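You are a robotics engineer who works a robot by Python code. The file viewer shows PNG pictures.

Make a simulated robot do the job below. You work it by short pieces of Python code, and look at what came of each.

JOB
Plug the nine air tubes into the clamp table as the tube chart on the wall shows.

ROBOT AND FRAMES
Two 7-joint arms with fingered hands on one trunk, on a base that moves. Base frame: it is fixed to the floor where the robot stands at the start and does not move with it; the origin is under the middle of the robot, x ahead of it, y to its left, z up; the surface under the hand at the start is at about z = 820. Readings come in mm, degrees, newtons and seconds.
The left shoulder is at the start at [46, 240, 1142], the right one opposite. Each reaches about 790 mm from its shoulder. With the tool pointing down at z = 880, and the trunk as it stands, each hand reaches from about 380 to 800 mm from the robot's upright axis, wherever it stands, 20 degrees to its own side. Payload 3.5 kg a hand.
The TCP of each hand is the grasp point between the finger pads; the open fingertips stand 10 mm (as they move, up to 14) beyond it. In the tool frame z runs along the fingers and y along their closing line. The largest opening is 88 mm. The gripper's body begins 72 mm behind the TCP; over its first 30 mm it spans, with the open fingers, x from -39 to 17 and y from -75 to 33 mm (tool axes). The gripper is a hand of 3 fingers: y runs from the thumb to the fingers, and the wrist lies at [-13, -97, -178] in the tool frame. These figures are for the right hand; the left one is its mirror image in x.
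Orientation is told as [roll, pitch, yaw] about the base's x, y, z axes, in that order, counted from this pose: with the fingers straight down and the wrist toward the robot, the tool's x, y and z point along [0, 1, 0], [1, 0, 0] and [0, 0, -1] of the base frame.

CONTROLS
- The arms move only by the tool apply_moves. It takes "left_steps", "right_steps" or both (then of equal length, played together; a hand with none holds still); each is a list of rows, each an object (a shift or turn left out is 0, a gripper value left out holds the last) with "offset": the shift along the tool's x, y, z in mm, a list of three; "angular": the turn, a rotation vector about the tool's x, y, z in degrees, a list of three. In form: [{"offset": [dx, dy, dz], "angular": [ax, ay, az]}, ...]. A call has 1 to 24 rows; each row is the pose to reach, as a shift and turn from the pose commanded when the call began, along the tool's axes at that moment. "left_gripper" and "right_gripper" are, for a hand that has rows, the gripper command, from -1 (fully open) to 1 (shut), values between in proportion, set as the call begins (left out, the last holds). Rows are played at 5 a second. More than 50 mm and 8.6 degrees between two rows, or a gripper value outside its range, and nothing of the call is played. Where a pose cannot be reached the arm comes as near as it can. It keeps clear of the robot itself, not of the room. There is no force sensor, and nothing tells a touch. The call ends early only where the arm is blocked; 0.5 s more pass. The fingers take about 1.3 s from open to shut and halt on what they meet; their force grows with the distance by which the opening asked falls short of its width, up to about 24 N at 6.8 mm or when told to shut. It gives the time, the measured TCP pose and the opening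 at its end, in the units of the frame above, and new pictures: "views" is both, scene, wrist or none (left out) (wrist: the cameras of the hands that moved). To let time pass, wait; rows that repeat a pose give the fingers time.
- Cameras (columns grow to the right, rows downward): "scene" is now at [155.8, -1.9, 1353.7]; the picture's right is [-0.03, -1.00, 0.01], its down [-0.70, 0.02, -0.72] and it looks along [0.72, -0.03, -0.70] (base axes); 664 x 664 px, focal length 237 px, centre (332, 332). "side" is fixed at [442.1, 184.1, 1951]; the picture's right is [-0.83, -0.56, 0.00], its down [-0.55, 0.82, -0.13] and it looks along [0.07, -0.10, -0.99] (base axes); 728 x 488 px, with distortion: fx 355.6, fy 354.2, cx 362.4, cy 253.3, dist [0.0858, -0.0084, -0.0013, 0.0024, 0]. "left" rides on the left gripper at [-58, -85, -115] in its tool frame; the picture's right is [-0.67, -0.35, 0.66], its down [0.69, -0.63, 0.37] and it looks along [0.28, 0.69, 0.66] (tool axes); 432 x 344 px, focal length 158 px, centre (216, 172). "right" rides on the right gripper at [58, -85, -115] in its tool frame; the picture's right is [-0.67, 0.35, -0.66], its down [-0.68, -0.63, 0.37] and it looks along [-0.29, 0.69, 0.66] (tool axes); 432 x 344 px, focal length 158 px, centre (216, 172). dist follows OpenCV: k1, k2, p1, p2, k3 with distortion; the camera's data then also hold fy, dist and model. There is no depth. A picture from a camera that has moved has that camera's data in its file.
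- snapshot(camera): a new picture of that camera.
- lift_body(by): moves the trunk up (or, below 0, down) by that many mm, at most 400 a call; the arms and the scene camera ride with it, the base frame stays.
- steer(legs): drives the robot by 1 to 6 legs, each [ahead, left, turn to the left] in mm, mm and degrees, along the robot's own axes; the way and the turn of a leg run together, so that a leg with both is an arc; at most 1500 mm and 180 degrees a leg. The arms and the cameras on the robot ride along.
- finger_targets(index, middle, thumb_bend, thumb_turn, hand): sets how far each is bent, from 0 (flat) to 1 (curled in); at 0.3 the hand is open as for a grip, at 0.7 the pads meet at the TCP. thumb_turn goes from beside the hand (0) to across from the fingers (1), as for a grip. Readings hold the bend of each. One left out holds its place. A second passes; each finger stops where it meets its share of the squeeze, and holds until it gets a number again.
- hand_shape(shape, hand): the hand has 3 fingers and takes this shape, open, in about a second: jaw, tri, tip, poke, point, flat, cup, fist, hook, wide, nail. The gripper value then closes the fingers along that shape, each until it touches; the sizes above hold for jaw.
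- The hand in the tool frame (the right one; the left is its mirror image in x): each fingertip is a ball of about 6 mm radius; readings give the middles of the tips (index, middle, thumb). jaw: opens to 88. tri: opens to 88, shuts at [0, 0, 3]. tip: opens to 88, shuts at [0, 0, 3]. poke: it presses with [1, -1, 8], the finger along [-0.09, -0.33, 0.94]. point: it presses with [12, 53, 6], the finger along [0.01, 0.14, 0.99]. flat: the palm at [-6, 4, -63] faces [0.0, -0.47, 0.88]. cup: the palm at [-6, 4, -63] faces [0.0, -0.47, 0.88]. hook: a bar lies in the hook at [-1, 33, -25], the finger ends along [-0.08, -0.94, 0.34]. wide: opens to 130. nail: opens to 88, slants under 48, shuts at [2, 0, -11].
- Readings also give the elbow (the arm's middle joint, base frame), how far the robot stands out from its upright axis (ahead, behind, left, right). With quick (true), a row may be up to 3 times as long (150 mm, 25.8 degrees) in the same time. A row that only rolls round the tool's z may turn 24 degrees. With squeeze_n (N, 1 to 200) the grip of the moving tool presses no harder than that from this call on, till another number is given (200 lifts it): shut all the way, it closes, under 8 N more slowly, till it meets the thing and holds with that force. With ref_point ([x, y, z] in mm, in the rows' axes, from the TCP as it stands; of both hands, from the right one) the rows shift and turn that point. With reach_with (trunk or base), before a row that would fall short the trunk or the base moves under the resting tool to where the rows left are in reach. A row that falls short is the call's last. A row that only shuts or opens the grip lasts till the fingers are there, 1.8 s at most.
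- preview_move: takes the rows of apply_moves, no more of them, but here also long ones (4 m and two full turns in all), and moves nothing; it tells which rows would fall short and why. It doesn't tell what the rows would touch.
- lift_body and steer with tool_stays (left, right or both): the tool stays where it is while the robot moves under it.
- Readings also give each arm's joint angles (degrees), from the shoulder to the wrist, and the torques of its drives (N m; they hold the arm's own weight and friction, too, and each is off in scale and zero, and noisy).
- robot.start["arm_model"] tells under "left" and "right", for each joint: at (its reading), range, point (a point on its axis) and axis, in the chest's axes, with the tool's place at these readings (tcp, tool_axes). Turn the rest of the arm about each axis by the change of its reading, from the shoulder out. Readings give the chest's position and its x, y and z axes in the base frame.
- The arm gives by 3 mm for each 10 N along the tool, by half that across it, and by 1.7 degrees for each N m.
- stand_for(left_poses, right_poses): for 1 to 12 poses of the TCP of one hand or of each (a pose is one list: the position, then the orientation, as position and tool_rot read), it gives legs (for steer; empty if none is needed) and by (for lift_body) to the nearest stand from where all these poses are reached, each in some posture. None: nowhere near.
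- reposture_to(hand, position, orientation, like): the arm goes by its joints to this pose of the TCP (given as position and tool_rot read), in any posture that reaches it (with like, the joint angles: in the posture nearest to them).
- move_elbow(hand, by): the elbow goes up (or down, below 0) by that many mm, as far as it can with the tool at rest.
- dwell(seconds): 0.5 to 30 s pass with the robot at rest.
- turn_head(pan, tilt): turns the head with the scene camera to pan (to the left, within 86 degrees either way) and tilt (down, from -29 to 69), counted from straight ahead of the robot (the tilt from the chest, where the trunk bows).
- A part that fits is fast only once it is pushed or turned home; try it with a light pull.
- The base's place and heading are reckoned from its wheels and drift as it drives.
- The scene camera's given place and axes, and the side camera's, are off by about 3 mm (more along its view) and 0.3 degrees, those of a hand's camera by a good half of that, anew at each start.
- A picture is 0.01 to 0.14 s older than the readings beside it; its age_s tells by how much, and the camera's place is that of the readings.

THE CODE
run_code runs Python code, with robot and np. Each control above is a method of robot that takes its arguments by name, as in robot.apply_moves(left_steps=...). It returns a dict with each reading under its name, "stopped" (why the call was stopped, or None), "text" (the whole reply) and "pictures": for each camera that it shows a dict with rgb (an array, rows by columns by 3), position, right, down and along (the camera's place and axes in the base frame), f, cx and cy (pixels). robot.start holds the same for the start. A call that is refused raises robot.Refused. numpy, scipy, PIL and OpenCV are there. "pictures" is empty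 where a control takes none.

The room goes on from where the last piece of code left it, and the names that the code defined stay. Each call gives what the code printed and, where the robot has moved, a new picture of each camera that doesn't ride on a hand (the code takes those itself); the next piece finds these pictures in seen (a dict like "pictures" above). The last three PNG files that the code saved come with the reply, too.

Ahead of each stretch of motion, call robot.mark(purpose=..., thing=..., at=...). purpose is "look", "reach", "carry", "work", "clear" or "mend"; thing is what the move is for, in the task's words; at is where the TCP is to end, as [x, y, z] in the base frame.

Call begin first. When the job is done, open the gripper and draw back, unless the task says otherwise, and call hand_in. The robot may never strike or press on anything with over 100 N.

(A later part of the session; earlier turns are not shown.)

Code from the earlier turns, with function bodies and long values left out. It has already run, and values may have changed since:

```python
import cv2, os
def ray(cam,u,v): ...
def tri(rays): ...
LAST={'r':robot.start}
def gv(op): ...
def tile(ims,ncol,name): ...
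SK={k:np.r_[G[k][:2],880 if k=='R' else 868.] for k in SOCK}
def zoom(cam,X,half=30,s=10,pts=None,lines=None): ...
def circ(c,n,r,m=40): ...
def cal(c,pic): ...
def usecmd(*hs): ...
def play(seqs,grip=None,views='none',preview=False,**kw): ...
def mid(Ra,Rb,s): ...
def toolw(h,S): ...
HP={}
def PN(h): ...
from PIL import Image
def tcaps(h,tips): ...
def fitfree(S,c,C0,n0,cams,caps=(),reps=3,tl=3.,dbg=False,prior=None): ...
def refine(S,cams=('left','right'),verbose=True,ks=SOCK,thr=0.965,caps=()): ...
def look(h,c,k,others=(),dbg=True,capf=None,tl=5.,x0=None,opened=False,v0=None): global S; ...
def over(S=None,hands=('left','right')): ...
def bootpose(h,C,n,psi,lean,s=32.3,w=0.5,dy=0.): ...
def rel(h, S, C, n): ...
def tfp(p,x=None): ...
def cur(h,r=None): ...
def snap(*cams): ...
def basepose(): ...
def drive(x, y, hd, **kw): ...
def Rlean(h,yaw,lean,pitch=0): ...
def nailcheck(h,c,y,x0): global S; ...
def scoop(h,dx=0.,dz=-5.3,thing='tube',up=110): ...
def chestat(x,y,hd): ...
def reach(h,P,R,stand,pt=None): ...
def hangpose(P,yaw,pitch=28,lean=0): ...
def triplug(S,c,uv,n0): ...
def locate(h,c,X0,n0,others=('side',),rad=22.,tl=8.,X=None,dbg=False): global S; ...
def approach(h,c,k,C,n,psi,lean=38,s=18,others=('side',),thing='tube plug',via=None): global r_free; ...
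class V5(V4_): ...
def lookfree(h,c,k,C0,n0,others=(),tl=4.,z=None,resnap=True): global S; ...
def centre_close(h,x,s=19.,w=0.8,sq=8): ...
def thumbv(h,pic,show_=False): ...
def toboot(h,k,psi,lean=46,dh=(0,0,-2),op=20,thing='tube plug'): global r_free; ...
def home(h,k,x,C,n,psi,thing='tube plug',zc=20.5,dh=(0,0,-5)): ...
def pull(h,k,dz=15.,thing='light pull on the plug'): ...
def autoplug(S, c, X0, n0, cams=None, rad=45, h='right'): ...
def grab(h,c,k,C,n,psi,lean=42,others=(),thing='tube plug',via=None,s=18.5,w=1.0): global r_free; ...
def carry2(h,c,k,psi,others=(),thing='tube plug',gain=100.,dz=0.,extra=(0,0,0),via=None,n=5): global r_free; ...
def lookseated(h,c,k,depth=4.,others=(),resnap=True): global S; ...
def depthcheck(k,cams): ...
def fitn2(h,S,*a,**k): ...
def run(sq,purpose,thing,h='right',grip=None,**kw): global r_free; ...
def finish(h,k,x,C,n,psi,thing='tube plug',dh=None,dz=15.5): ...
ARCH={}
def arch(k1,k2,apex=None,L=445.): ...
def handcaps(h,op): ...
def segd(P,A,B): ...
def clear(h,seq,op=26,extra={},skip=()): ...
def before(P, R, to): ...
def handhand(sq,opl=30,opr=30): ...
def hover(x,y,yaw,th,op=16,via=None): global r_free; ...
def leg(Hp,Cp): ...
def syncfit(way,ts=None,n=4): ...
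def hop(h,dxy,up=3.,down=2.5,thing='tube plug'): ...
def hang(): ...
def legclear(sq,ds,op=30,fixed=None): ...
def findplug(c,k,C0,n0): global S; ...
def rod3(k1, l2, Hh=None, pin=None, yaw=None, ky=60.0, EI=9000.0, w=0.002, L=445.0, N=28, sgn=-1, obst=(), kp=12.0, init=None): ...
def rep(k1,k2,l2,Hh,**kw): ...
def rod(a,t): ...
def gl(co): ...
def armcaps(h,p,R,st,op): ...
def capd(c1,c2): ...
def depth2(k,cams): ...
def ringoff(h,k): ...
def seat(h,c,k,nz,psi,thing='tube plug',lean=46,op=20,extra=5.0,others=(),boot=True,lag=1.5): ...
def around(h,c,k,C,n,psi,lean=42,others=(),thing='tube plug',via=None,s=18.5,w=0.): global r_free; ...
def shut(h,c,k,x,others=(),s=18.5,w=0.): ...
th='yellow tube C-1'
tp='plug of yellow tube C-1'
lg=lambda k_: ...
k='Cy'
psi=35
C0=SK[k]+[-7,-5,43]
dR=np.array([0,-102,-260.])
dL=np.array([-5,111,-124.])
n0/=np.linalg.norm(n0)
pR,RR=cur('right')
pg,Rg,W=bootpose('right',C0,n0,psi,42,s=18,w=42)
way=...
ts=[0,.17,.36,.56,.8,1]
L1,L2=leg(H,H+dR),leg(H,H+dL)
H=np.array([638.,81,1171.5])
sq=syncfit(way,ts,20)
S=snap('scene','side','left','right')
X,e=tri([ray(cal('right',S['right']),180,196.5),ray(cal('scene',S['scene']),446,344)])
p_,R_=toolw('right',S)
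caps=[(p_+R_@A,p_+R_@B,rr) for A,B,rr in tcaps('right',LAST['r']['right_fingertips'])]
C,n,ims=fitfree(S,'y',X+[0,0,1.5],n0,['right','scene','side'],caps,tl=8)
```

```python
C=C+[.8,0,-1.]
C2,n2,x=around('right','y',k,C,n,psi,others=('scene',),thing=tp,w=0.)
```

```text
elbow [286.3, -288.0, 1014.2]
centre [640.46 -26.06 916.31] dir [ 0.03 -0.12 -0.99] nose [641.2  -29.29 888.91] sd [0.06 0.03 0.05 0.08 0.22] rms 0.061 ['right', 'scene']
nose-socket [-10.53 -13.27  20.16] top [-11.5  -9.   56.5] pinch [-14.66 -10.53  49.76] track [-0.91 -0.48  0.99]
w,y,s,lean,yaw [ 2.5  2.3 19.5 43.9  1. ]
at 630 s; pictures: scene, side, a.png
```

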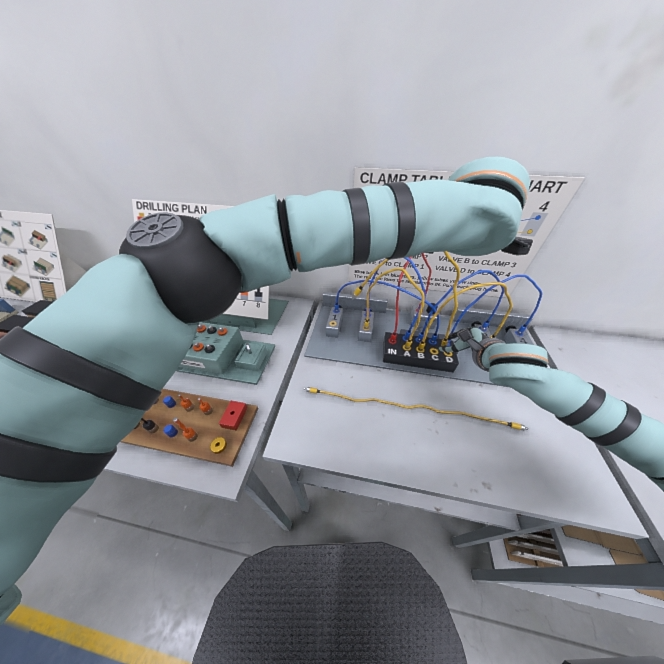

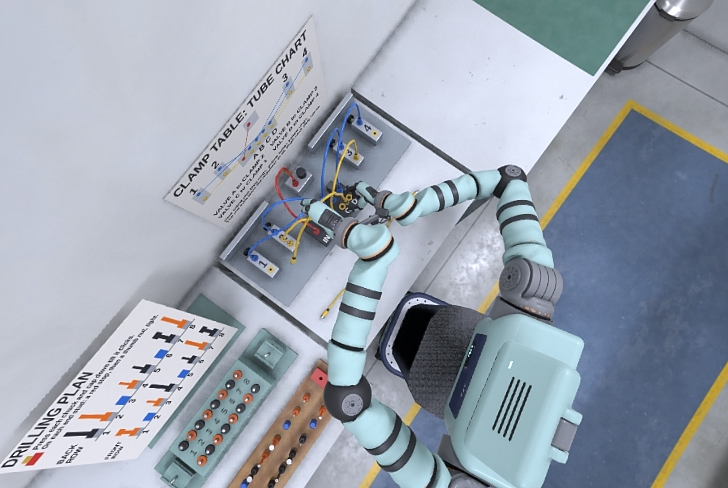

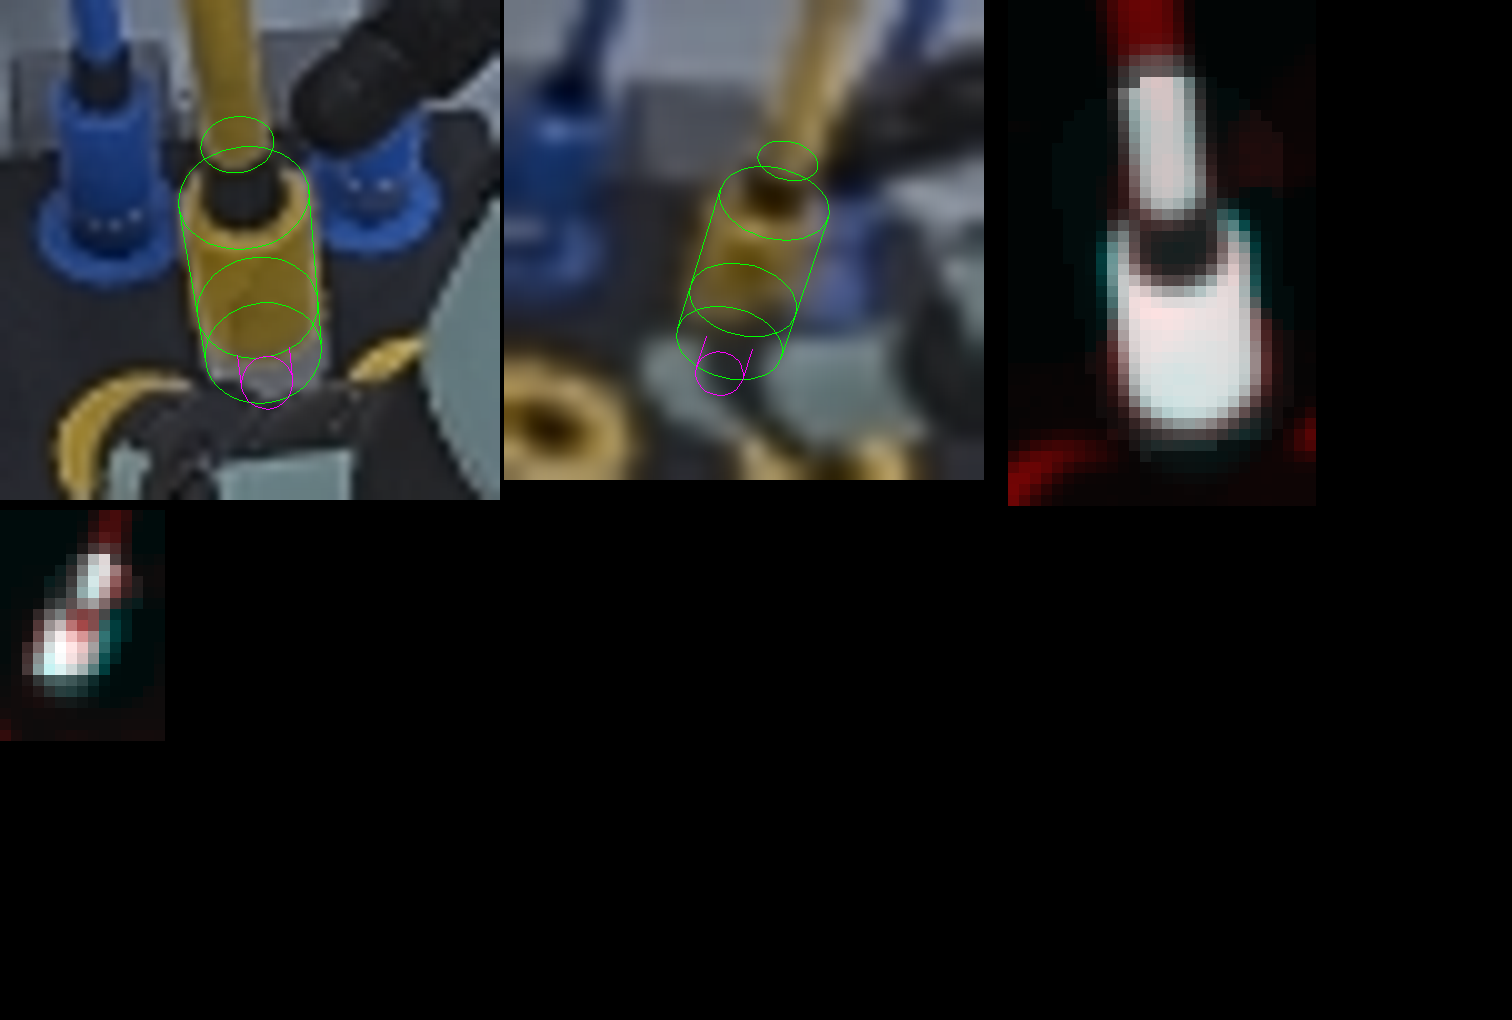

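```python
x=np.array(x,float);x[1]-=1.;x[2]-=.7
nz=shut('right','y',k,x,others=())
```

```text
closed 632.1 8.8 20.0 [[0.2, 9.0, 3.5], [-7.5, -3.3, -46.1], [-0.1, -10.9, 2.0]]
right rings ['Cy'] chart 12 e [-0.06  1.18 -0.38  0.03 -0.06 -0.18] rms 0.05
track [-0.32  1.27  0.08] rot err [ 0.1  -0.04  0.2 ] thumb v 211.71
right w,y,s,lean,yaw [-1.3  -1.2  14.6  42.25  0.37] sd [0.06 0.05 0.13 0.24 0.3 ] rms 0.068 [] | nose [638.54 -27.31 892.57] tilt [ 0.16 -7.78]
nose - socket [-13.19 -11.3   23.83] top [-13.29  -6.32  60.09]
at 632 s; pictures: scene, side, a.png
```

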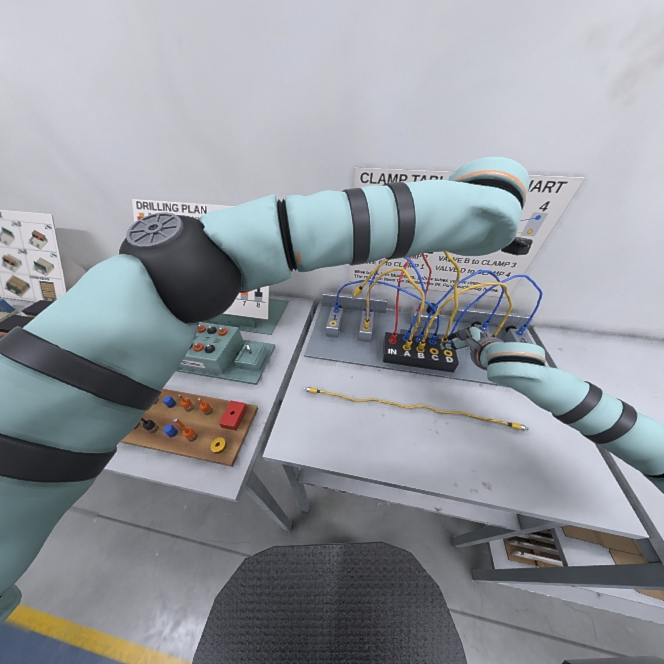

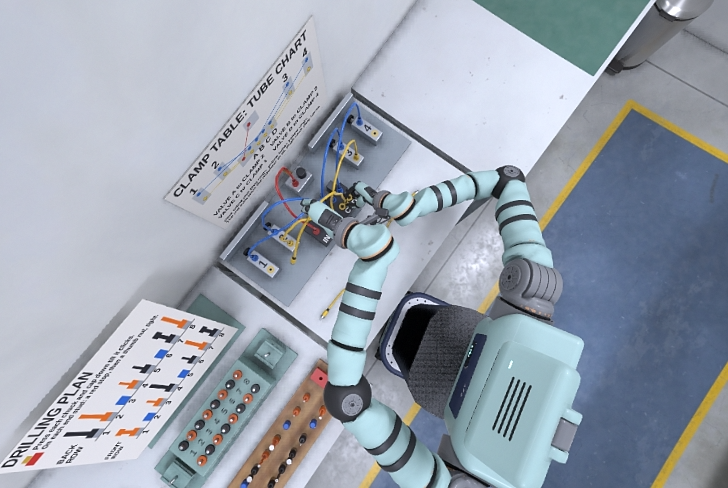

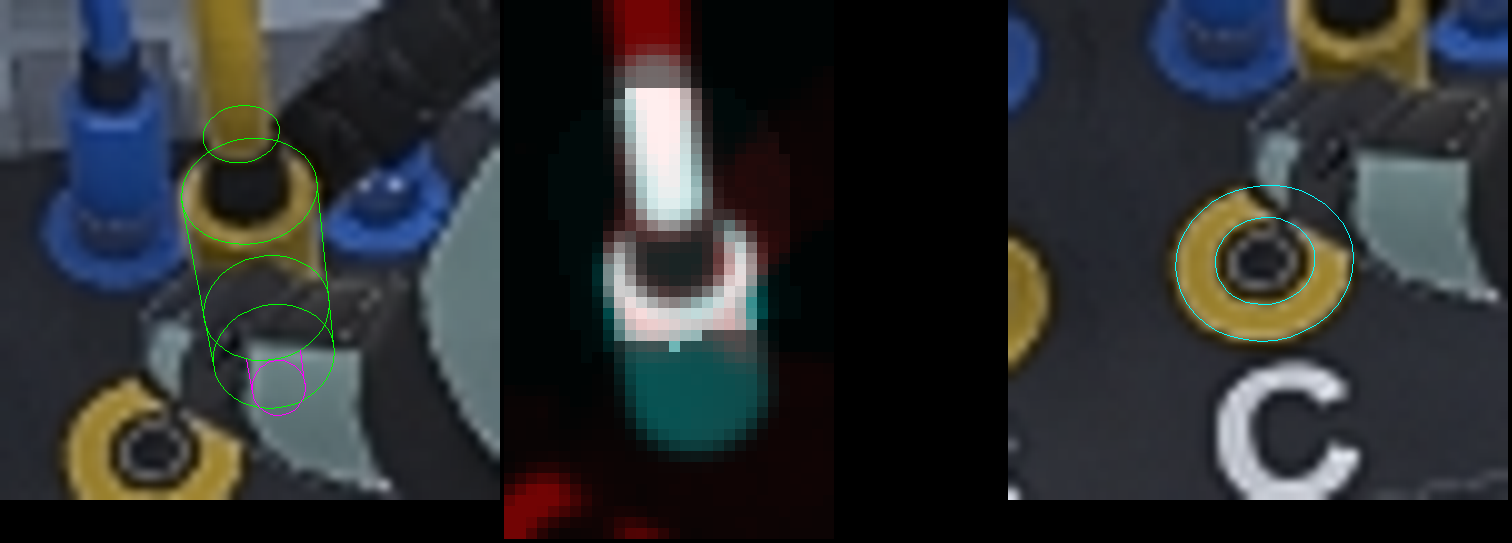

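```python
nz=carry2('right','y',k,psi,others=(),thing=tp,gain=100,dz=2,extra=(-3,0,0))
ringoff('right',k)
```

```text
plug shift [ 13.3   7.5 -20.6] hanger [ 10.5  -6.  -18.6]
t 634.0 stopped None chest [54.5, 173.2, 1141.4]
left [652.6, 81.0, 1143.5] [-0.2, -29.7, 4.2] open 0.1 tips [[-3.5, 6.1, -9.6], [8.2, -2.7, -47.9], [-2.3, -8.3, -11.4]] elb [355.4, 345.9, 1235.3] q [116.9, 6.7, -73.3, 62.8, 65.9, -92.0, 108.7]
right [650.3, -16.3, 897.5] [48.0, 0.5, -34.8] open 7.8 tips [[0.2, 9.0, 3.5], [-8.0, -2.3, -49.0], [0.5, -11.2, 2.5]] elb [281.7, -278.3, 1000.2] q [25.4, 61.5, -24.3, 113.9, 37.3, -63.2, 132.1]
gap 20.2
right rings ['4y'] chart 12 e [-1.36  0.6   0.14  0.07 -0.02 -0.17] rms 0.17
track [-1.    1.16  1.18] rot err [ 0.21 -0.12  0.32] thumb v 211.19
right w,y,s,lean,yaw [-1.01 -0.76 16.26 40.42 -1.09] sd [0.05 0.05 0.14 0.24 0.32] rms 0.065 [] | nose [650.42 -15.71 871.28] tilt [-2.13 -0.46]
nose - socket [-1.31  0.3   2.53] top [ 0.06  0.59 39.1 ]
ring Cy [None, None, None]
at 634 s; pictures: scene, side, a.png
```

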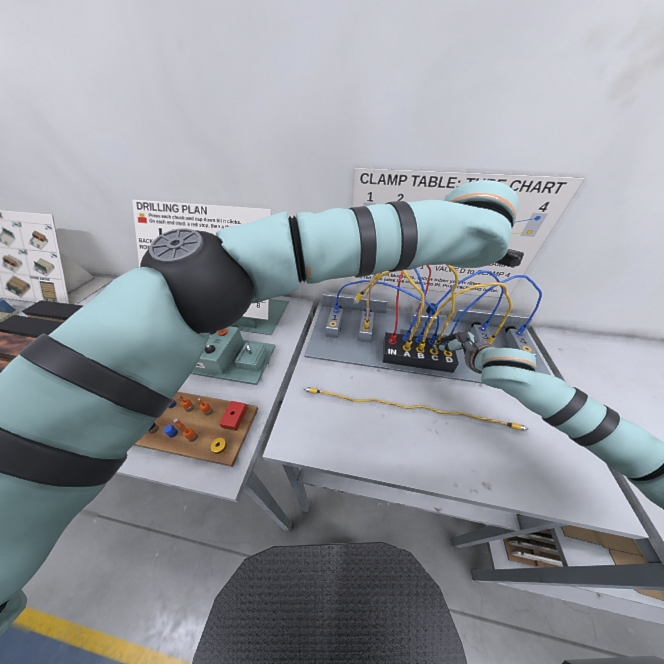

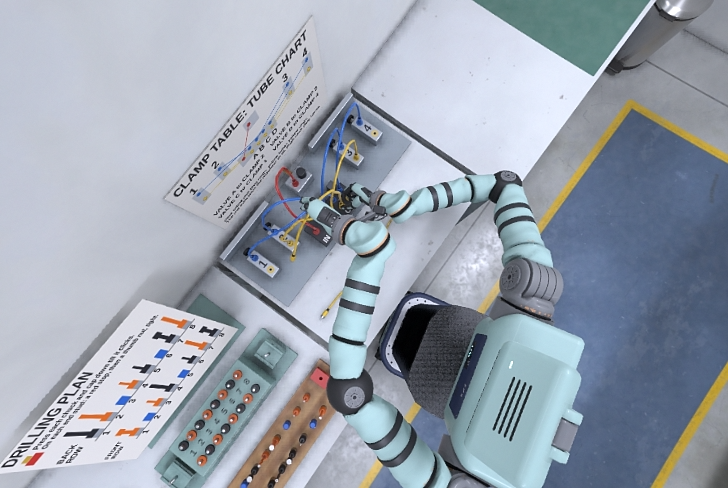

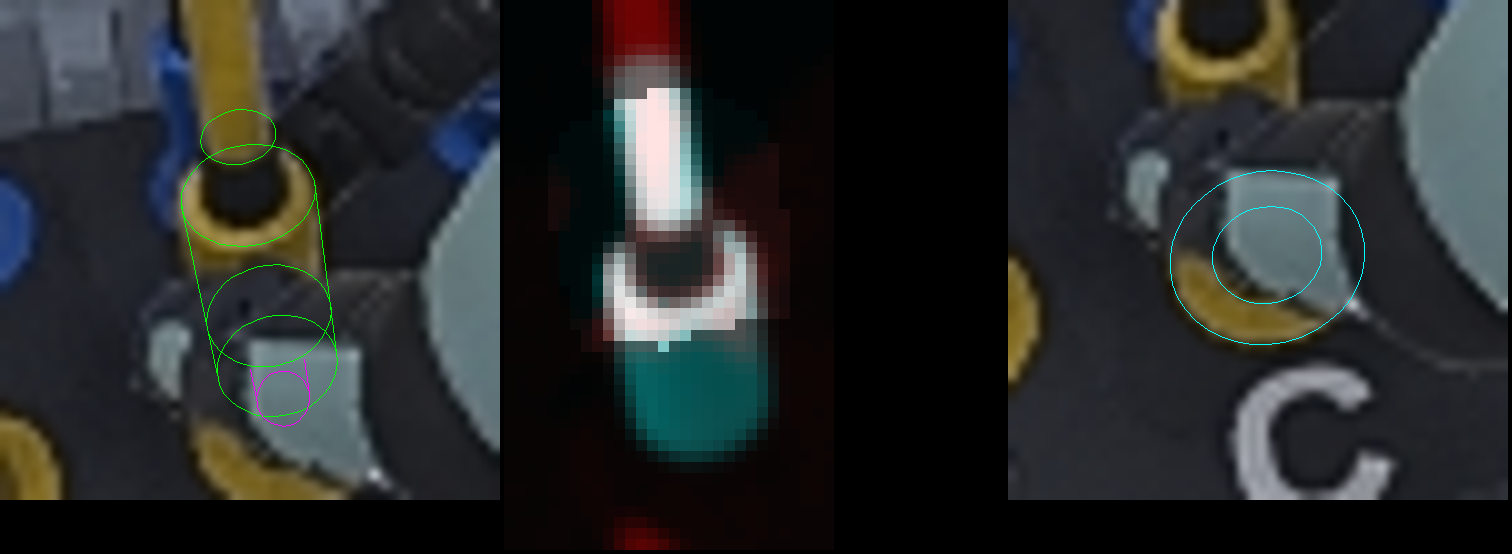

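```python
ok=seat('right','y',k,nz,psi,thing=tp)
if ok: C,n,x=lookseated('right','y',k)
```

```text
t 635.4 F [ 1.2 -0.3  7. ] gap 20.1
right rings ['4y'] chart 10 e [ 0.25  1.45  0.48 -0.05 -0.01 -0.09] rms 0.16
track [-0.98  1.42  4.03] rot err [ 0.25 -0.41  0.33] thumb v 210.91
right w,y,s,lean,yaw [-0.74 -0.47 15.16 39.95  0.42] sd [0.06 0.05 0.13 0.26 0.31] rms 0.066 [] | nose [652.75 -16.22 867.7 ] tilt [-0.87 -1.66]
nose - socket [ 1.02 -0.2  -1.05] top [ 1.58  0.86 35.53]
NOT SEATED
at 635 s; pictures: scene, side, a.png
```

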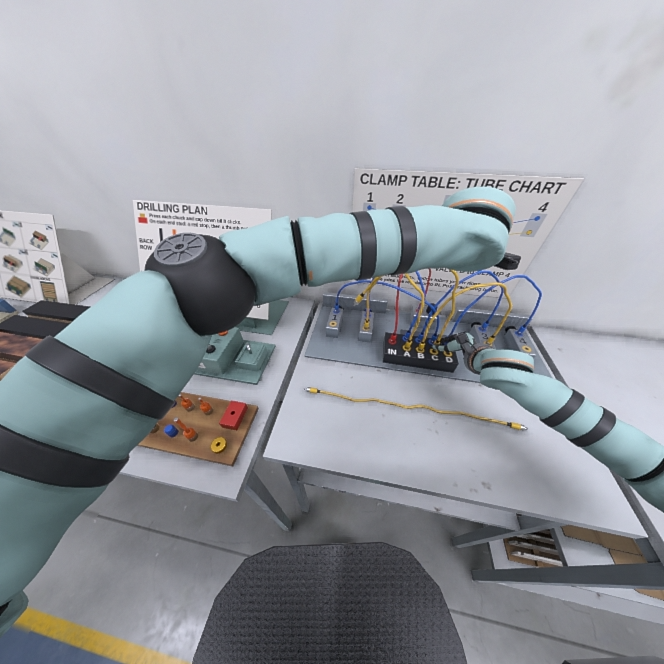

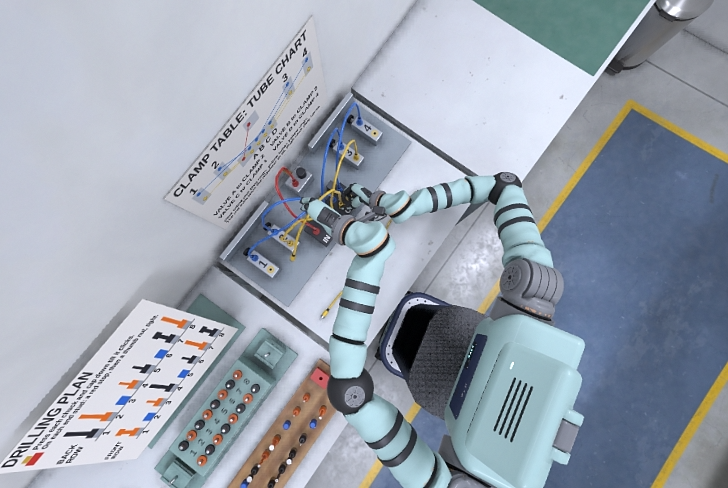

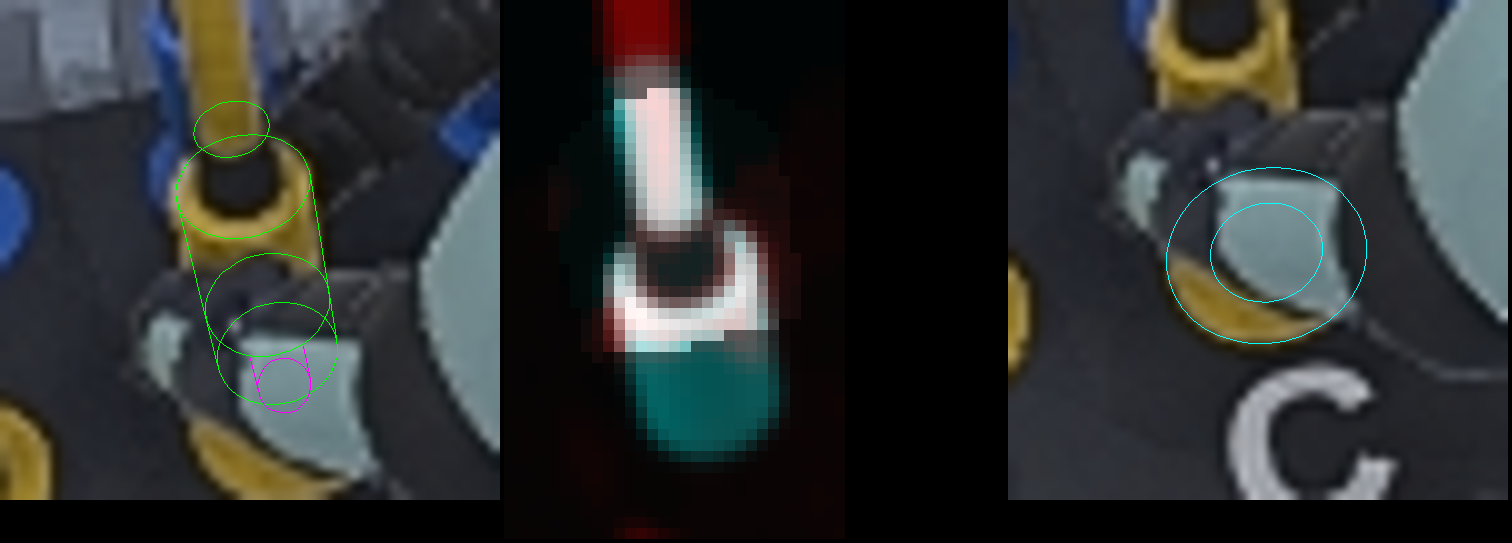

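```python
x0=HP['right']['x']
for tl in (1.,3.,5.): nz=look('right','y',k,x0=x0,tl=tl)
i1=np.array(Image.open('a.png'))
nz2=look('right','y',k,others=('scene',),x0=x0,tl=3.)
S2=snap('scene','side');tile([zoom(cal('scene',S2['scene']),SK[k]+[0,0,15],16,20,lines=[(circ(SK[k],np.array([0,0,1.]),rr),(0,255,255)) for rr in (3.2,10.7)]),zoom(cal('side',S2['side']),SK[k]+[0,0,15],16,20,lines=[(circ(SK[k],np.array([0,0,1.]),rr),(0,255,255)) for rr in (3.2,10.7)])],2,'c.png')
```

```text
right rings ['4y'] chart 10 e [ 0.25  1.46  0.49 -0.06 -0.01 -0.09] rms 0.16
track [-0.99  1.42  4.03] rot err [ 0.25 -0.41  0.33] thumb v 210.91
right w,y,s,lean,yaw [-0.75 -0.45 15.15 39.92  0.63] sd [0.07 0.05 0.14 0.32 0.34] rms 0.066 [] | nose [652.82 -16.3  867.71] tilt [-0.72 -1.81]
nose - socket [ 1.09 -0.29 -1.04] top [ 1.55  0.86 35.54]
right rings ['4y'] chart 10 e [ 0.26  1.45  0.48 -0.06 -0.01 -0.09] rms 0.16
track [-0.98  1.42  4.02] rot err [ 0.25 -0.41  0.33] thumb v 210.9
right w,y,s,lean,yaw [-0.74 -0.47 15.16 39.95  0.42] sd [0.07 0.05 0.14 0.31 0.32] rms 0.067 [] | nose [652.75 -16.22 867.7 ] tilt [-0.87 -1.66]
nose - socket [ 1.03 -0.21 -1.05] top [ 1.59  0.85 35.53]
right rings ['4y'] chart 10 e [ 0.26  1.45  0.48 -0.06 -0.01 -0.09] rms 0.16
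track [-0.98  1.42  4.03] rot err [ 0.25 -0.41  0.33] thumb v 210.92
right w,y,s,lean,yaw [-0.74 -0.47 15.16 39.95  0.42] sd [0.07 0.05 0.14 0.29 0.32] rms 0.068 [] | nose [652.75 -16.21 867.7 ] tilt [-0.87 -1.66]
nose - socket [ 1.02 -0.2  -1.05] top [ 1.58  0.86 35.53]
right rings ['4y'] chart 10 e [ 0.26  1.45  0.49 -0.05 -0.01 -0.09] rms 0.16
scene rings ['1y', '4y', 'Cy', 'Dy'] chart 0 e [-0.91  0.23  0.52 -0.01  0.03 -0.  ] rms 0.01
track [-0.98  1.42  4.03] rot err [ 0.25 -0.41  0.33] thumb v 210.92
right w,y,s,lean,yaw [-0.75 -0.49 14.74 40.71  1.61] sd [0.07 0.05 0.15 0.31 0.37] rms 0.072 ['scene'] | nose [653.35 -16.24 868.11] tilt [ 0.54 -1.72]
nose - socket [ 1.62 -0.23 -0.64] top [ 1.28  0.87 35.94]
at 635 s; pictures: a.png, c.png
```

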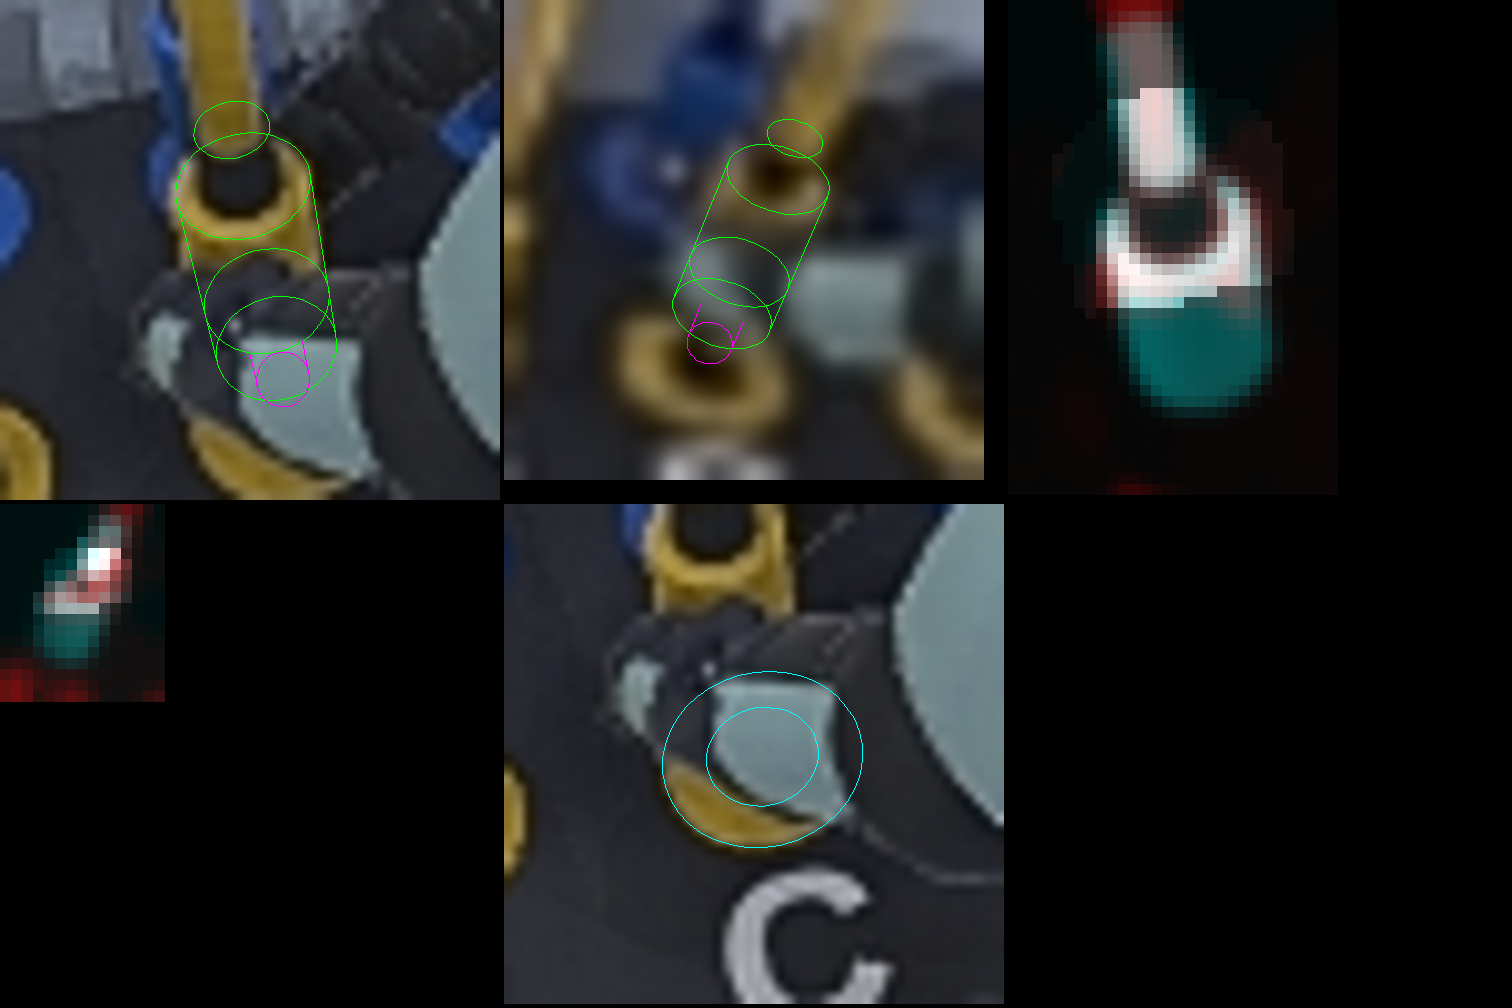

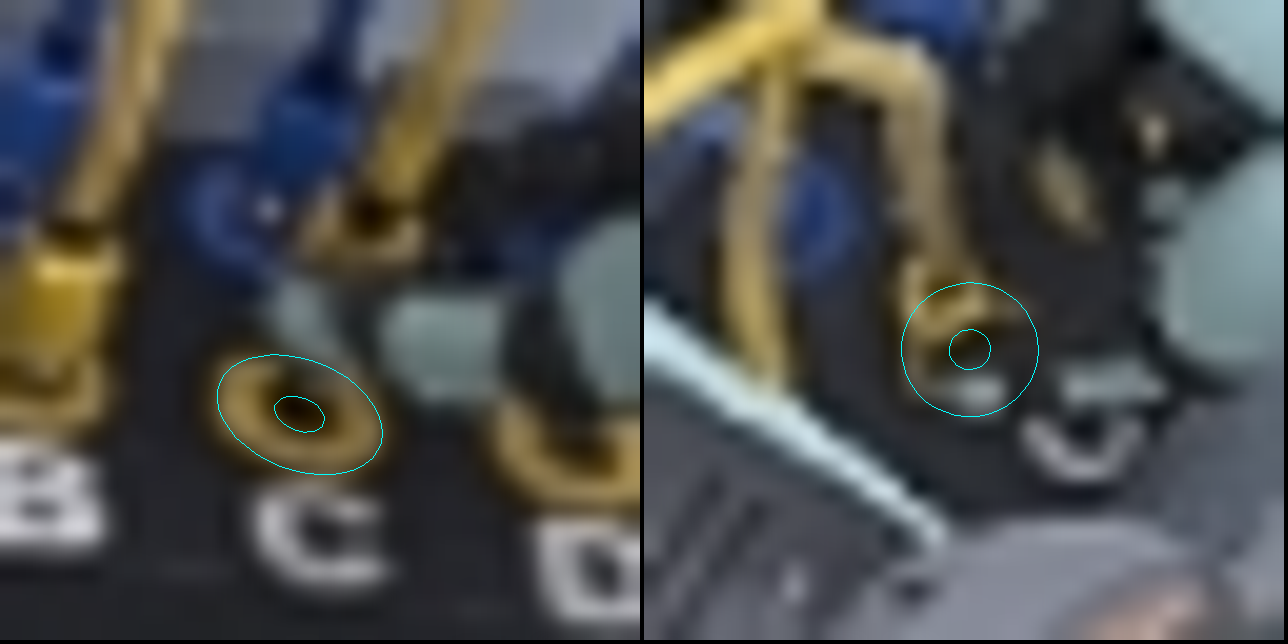

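```python
r=hop('right',[-1.8,-.5],up=3.5,down=.6,thing=tp)
nz=look('right','y',k,x0=x0,tl=5.)
```

```text
t 637.2 pos [648.8, -18.6, 894.4] F [2.5 0.5 7. ] gap 20.1
right rings ['4y'] chart 9 e [-0.36 -0.2  -0.09  0.04 -0.04 -0.04] rms 0.03
track [-0.76  0.86  4.3 ] rot err [ 0.25 -0.38  0.32] thumb v 210.88
right w,y,s,lean,yaw [-0.06 -0.39 14.98 45.5   1.35] sd [0.05 0.05 0.14 0.23 0.31] rms 0.065 [] | nose [653.35 -15.   867.56] tilt [3.04 2.35]
nose - socket [ 1.62  1.01 -1.19] top [-0.32 -0.49 35.33]
at 637 s; pictures: scene, side, a.png
```

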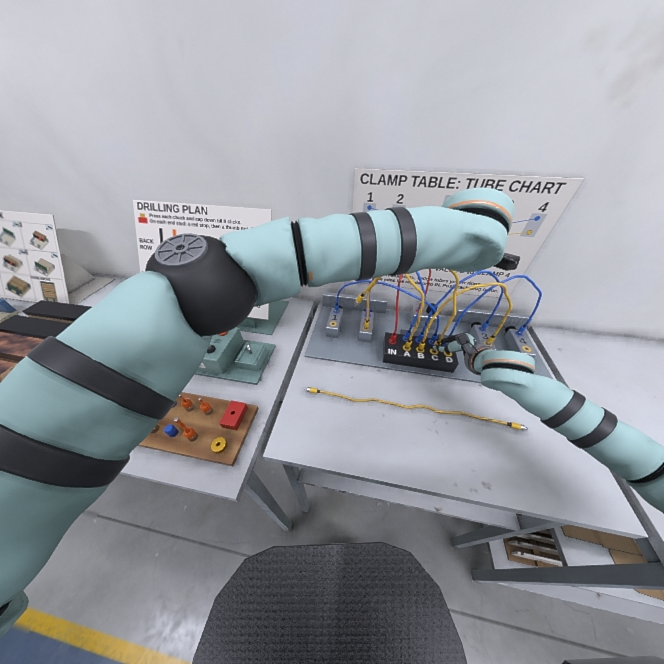

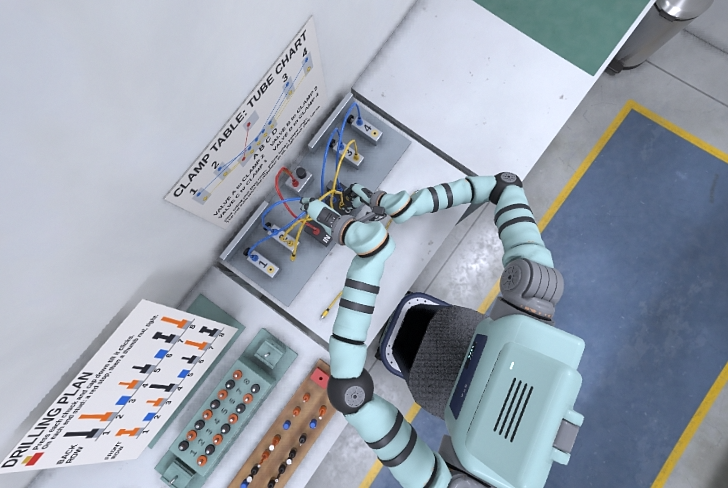

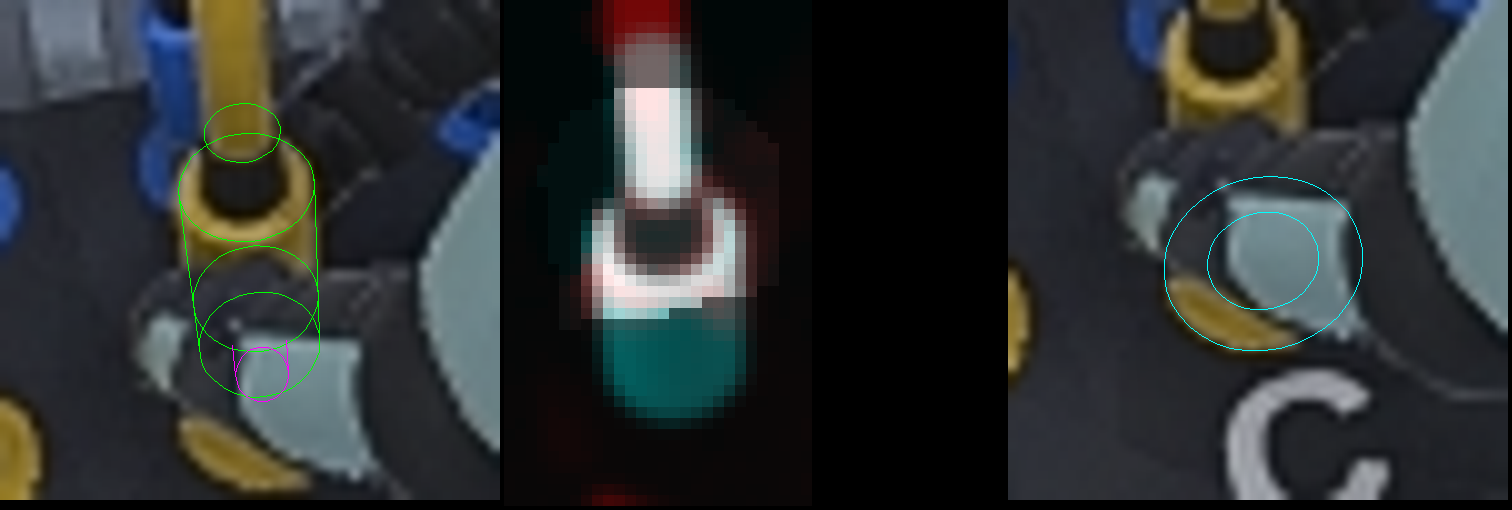

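```python
usecmd('left','right');p0,R0_=cur('right');pL,RL=cur('left')
d=np.array([-1.8,-1.0,0])
sq={'right':[(p0+[0,0,4],R0_),(p0+[0,0,7.5],R0_),(p0+.6*d+[0,0,8],R0_),(p0+d+[0,0,8],R0_)],'left':[(pL+[0,0,z],RL) for z in(2,4,4.5,4.5)]}
r=run(sq,'mend',tp)
nz=look('right','y',k,x0=HP['right']['x'],tl=5.);i1=np.array(Image.open('a.png'))
nz2=look('right','y',k,others=('scene',),x0=HP['right']['x'],tl=5.)
```

```text
t 638.3 stopped None chest [53.9, 173.2, 1141.7]
left [654.6, 81.6, 1143.2] [-0.2, -29.7, 4.2] open 0.1 tips [[-3.5, 6.1, -9.6], [8.2, -2.7, -47.9], [-2.3, -8.3, -11.4]] elb [353.2, 341.4, 1226.8] q [116.6, 6.2, -73.3, 62.0, 65.4, -91.5, 108.4]
right [648.9, -18.1, 899.1] [47.9, 0.6, -34.9] open 7.9 tips [[0.2, 9.0, 3.5], [-8.0, -2.3, -49.0], [0.4, -11.2, 2.7]] elb [280.4, -278.7, 997.6] q [24.8, 61.5, -23.7, 114.1, 37.2, -63.1, 131.8]
left gap 14.6
right rings ['4y'] chart 8 e [ 0.45  1.01  0.02  0.12 -0.02 -0.08] rms 0.03
track [-0.05  1.22  0.75] rot err [ 0.21 -0.1   0.34] thumb v 211.07
right w,y,s,lean,yaw [-0.6  -0.55 16.28 42.29  0.04] sd [0.06 0.05 0.11 0.23 0.29] rms 0.068 [] | nose [650.41 -16.82 870.65] tilt [-0.16  0.44]
nose - socket [-1.32 -0.81  1.9 ] top [-1.22 -1.09 38.5 ]
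right rings ['4y'] chart 8 e [ 0.45  1.02  0.04  0.12 -0.02 -0.08] rms 0.03
scene rings ['1y', '4y', 'Cy', 'Dy'] chart 0 e [-0.79 -0.09  0.59  0.03  0.03  0.  ] rms 0.02
track [-0.06  1.23  0.76] rot err [ 0.21 -0.09  0.34] thumb v 211.09
right w,y,s,lean,yaw [-0.68 -0.62 15.86 42.66  0.8 ] sd [0.06 0.05 0.11 0.22 0.3 ] rms 0.07 ['scene'] | nose [650.67 -16.9  871.09] tilt [0.67 0.31]
nose - socket [-1.06 -0.89  2.34] top [-1.49 -1.08 38.93]
at 638 s; pictures: scene, side, a.png
```

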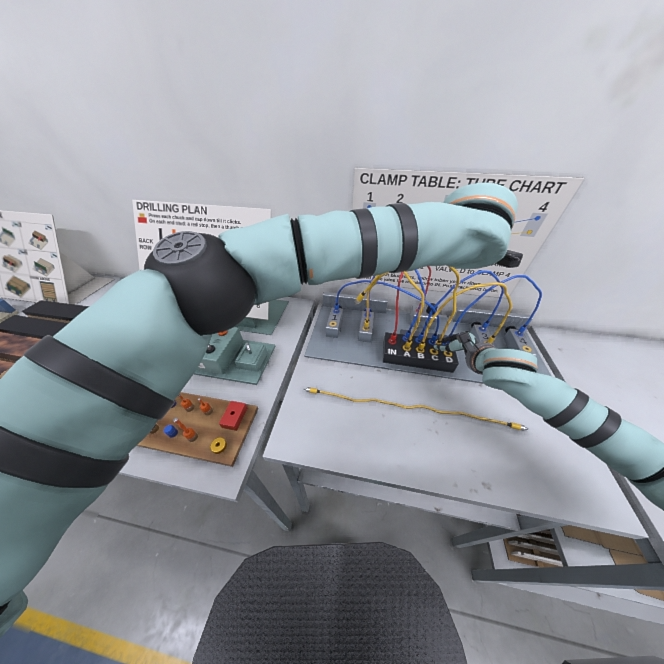

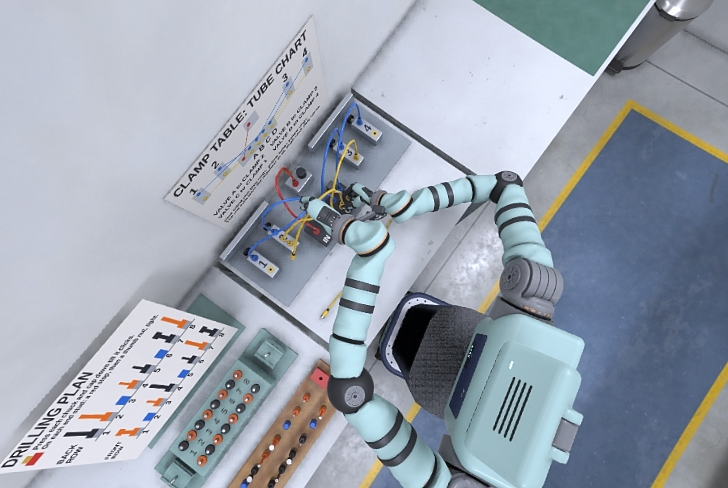

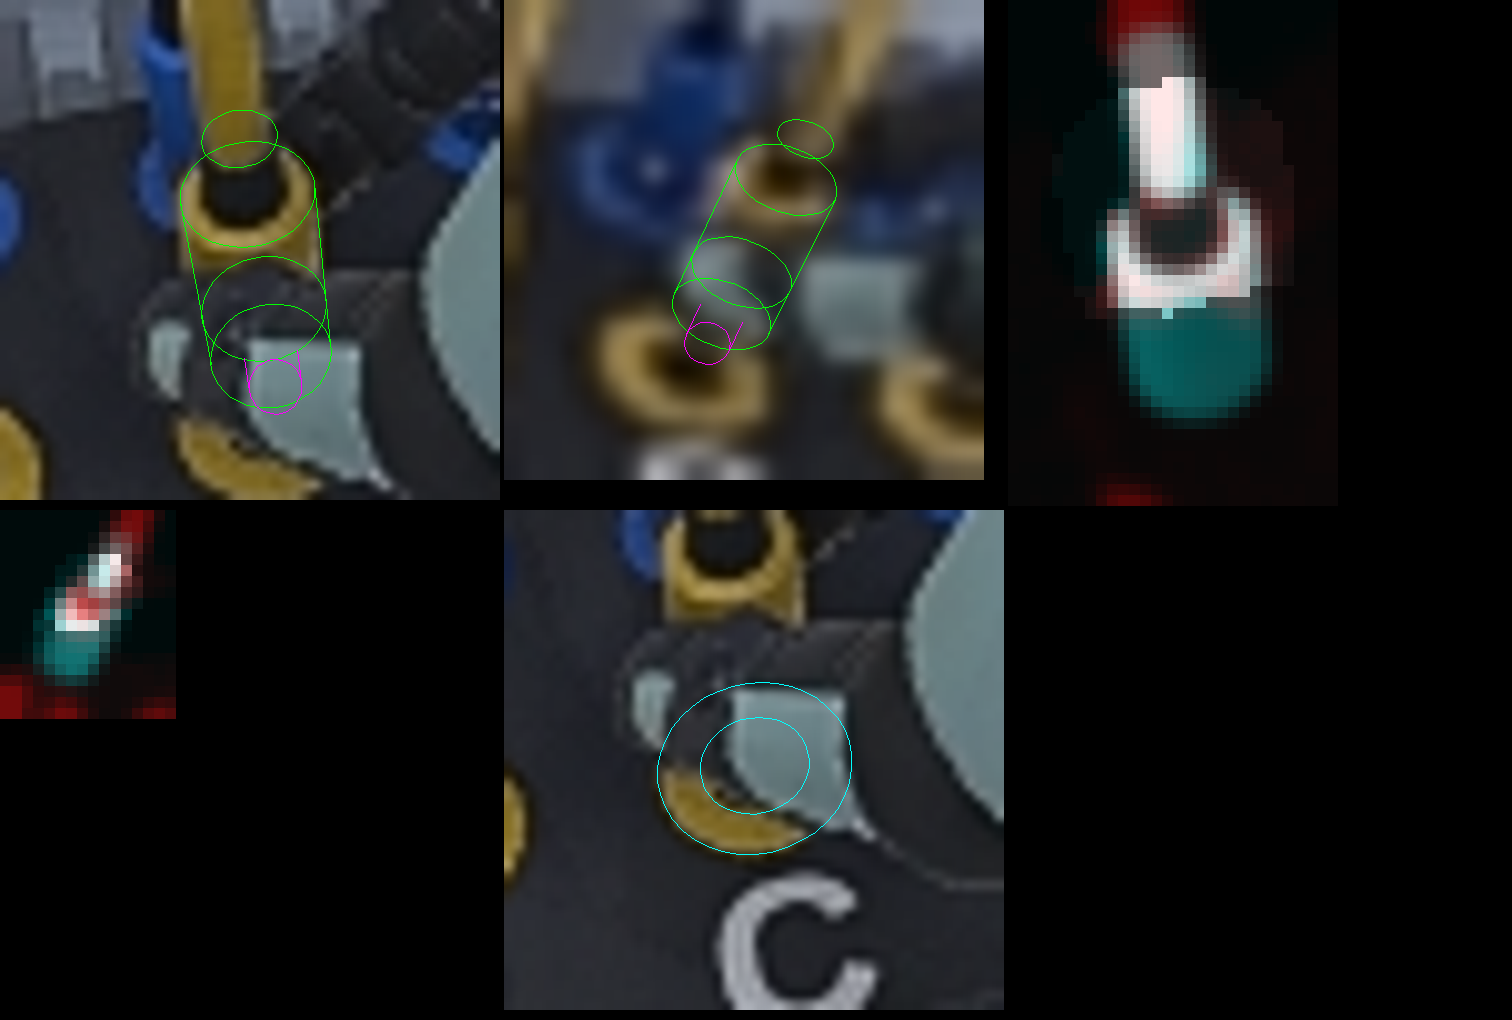

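```python
ok=seat('right','y',k,np.array([-.3,-.3,2.2]),psi,thing=tp)
if ok: C,n,x=lookseated('right','y',k)
```

```text
t 639.6 F [-1.8 -0.7  4.1] gap 20.6
right rings ['4y'] chart 9 e [ 0.44  1.33 -0.01 -0.07 -0.04 -0.11] rms 0.03
track [-0.64  1.34  2.69] rot err [ 0.22 -0.2   0.33] thumb v 210.95
right w,y,s,lean,yaw [-0.1  -0.49 15.78 42.44 -0.67] sd [0.06 0.05 0.15 0.24 0.34] rms 0.069 [] | nose [650.27 -15.79 865.9 ] tilt [-0.54  0.97]
nose - socket [-1.45  0.22 -2.85] top [-1.11 -0.4  33.74]
start tilt -1.0
centre [651.38 -16.65 892.46] dir [ 0.02  0.02 -1.  ] nose [651.8  -16.13 864.87] sd [0.09 0.04 0.16 0.12 0.2 ] rms 0.074 ['right']
nose-socket [ 0.1 -0.1 -3.9] boot [-0.6 -0.9 38.7] pinch [-0.5  0.8 39.8] track [-0.2  1.2  0.8]
w,y,s,lean,yaw [-1.4  0.9 33.3 47.1  0.1]
at 641 s; pictures: scene, side, a.png
```

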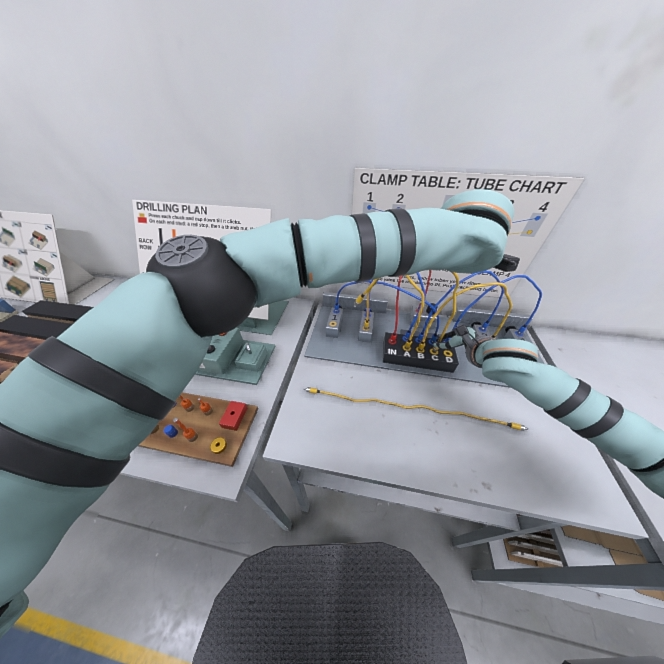

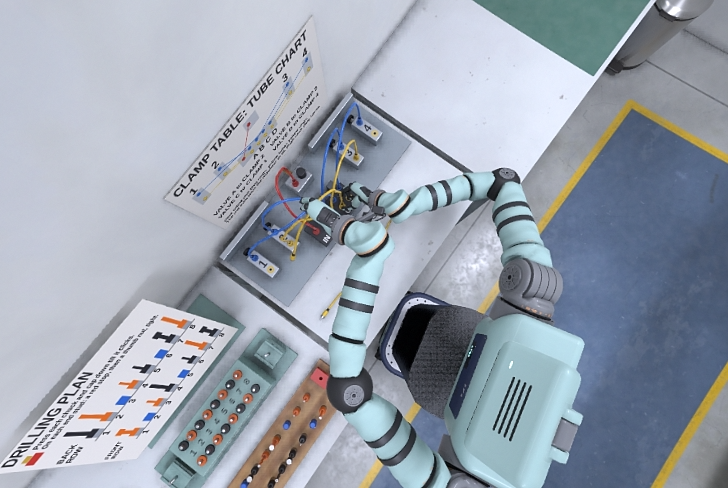

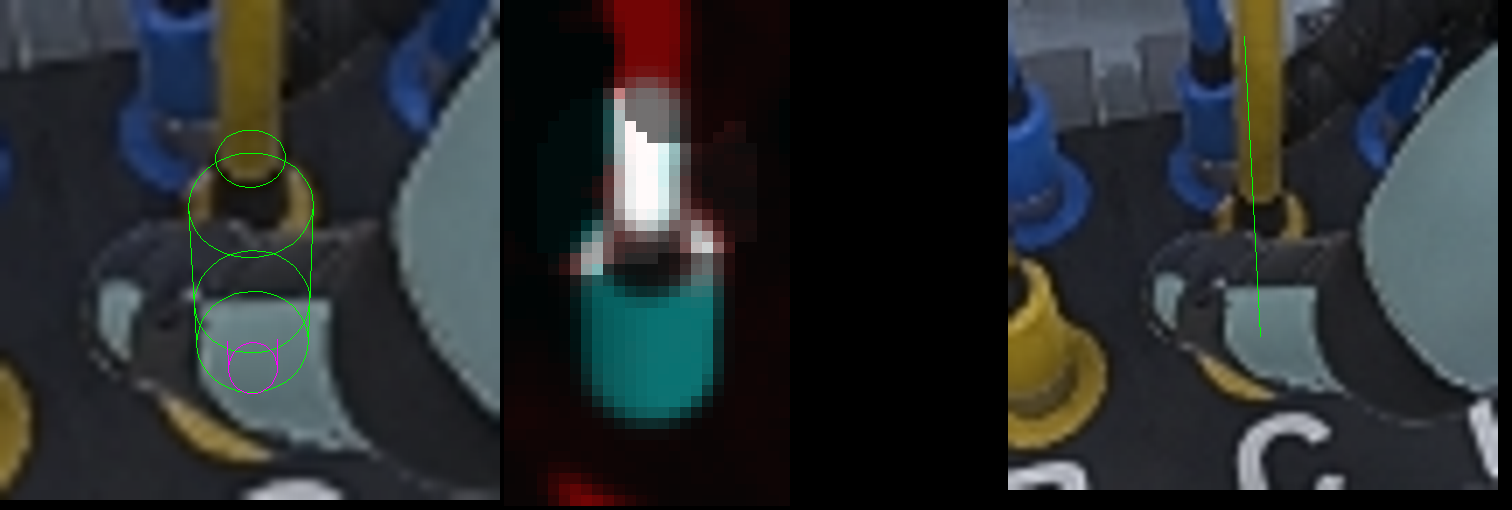

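```python
ok=finish('right',k,x,C,n,psi,thing=tp)
print(ok)
```

```text
closed 642.5 0.0 15.8 [[1.6, 6.1, 3.8], [-6.7, -3.8, -44.9], [0.9, -9.6, 2.7]]
t 644.8 None pos [648.2, -17.9, 899.7] cmd [650.5 -19.3 890.6] F [ 2.8 -0.9 19.2] gap 15.5 [[1.2, 6.1, 3.7], [-6.9, -2.1, -48.3], [1.2, -9.4, 3.0]]
pinch [-0.8 -0.7 29.4] thumb v 206.9 F [ 2.3 -1.2 19.1] gap 15.5
t 646.2 None pos [648.2, -17.1, 903.7] cmd [650.3 -19.5 906.1] F [-0.9 -0.5 -6.8] gap 15.1 [[1.0, 5.9, 4.0], [-6.9, -2.1, -48.3], [-0.3, -9.1, 3.4]]
pinch [ 0.3 -0.  33.9] thumb v 207.4 F [-0.7 -0.5 -6.7] gap 15.1
True
at 646 s; pictures: scene, side, a.png
```

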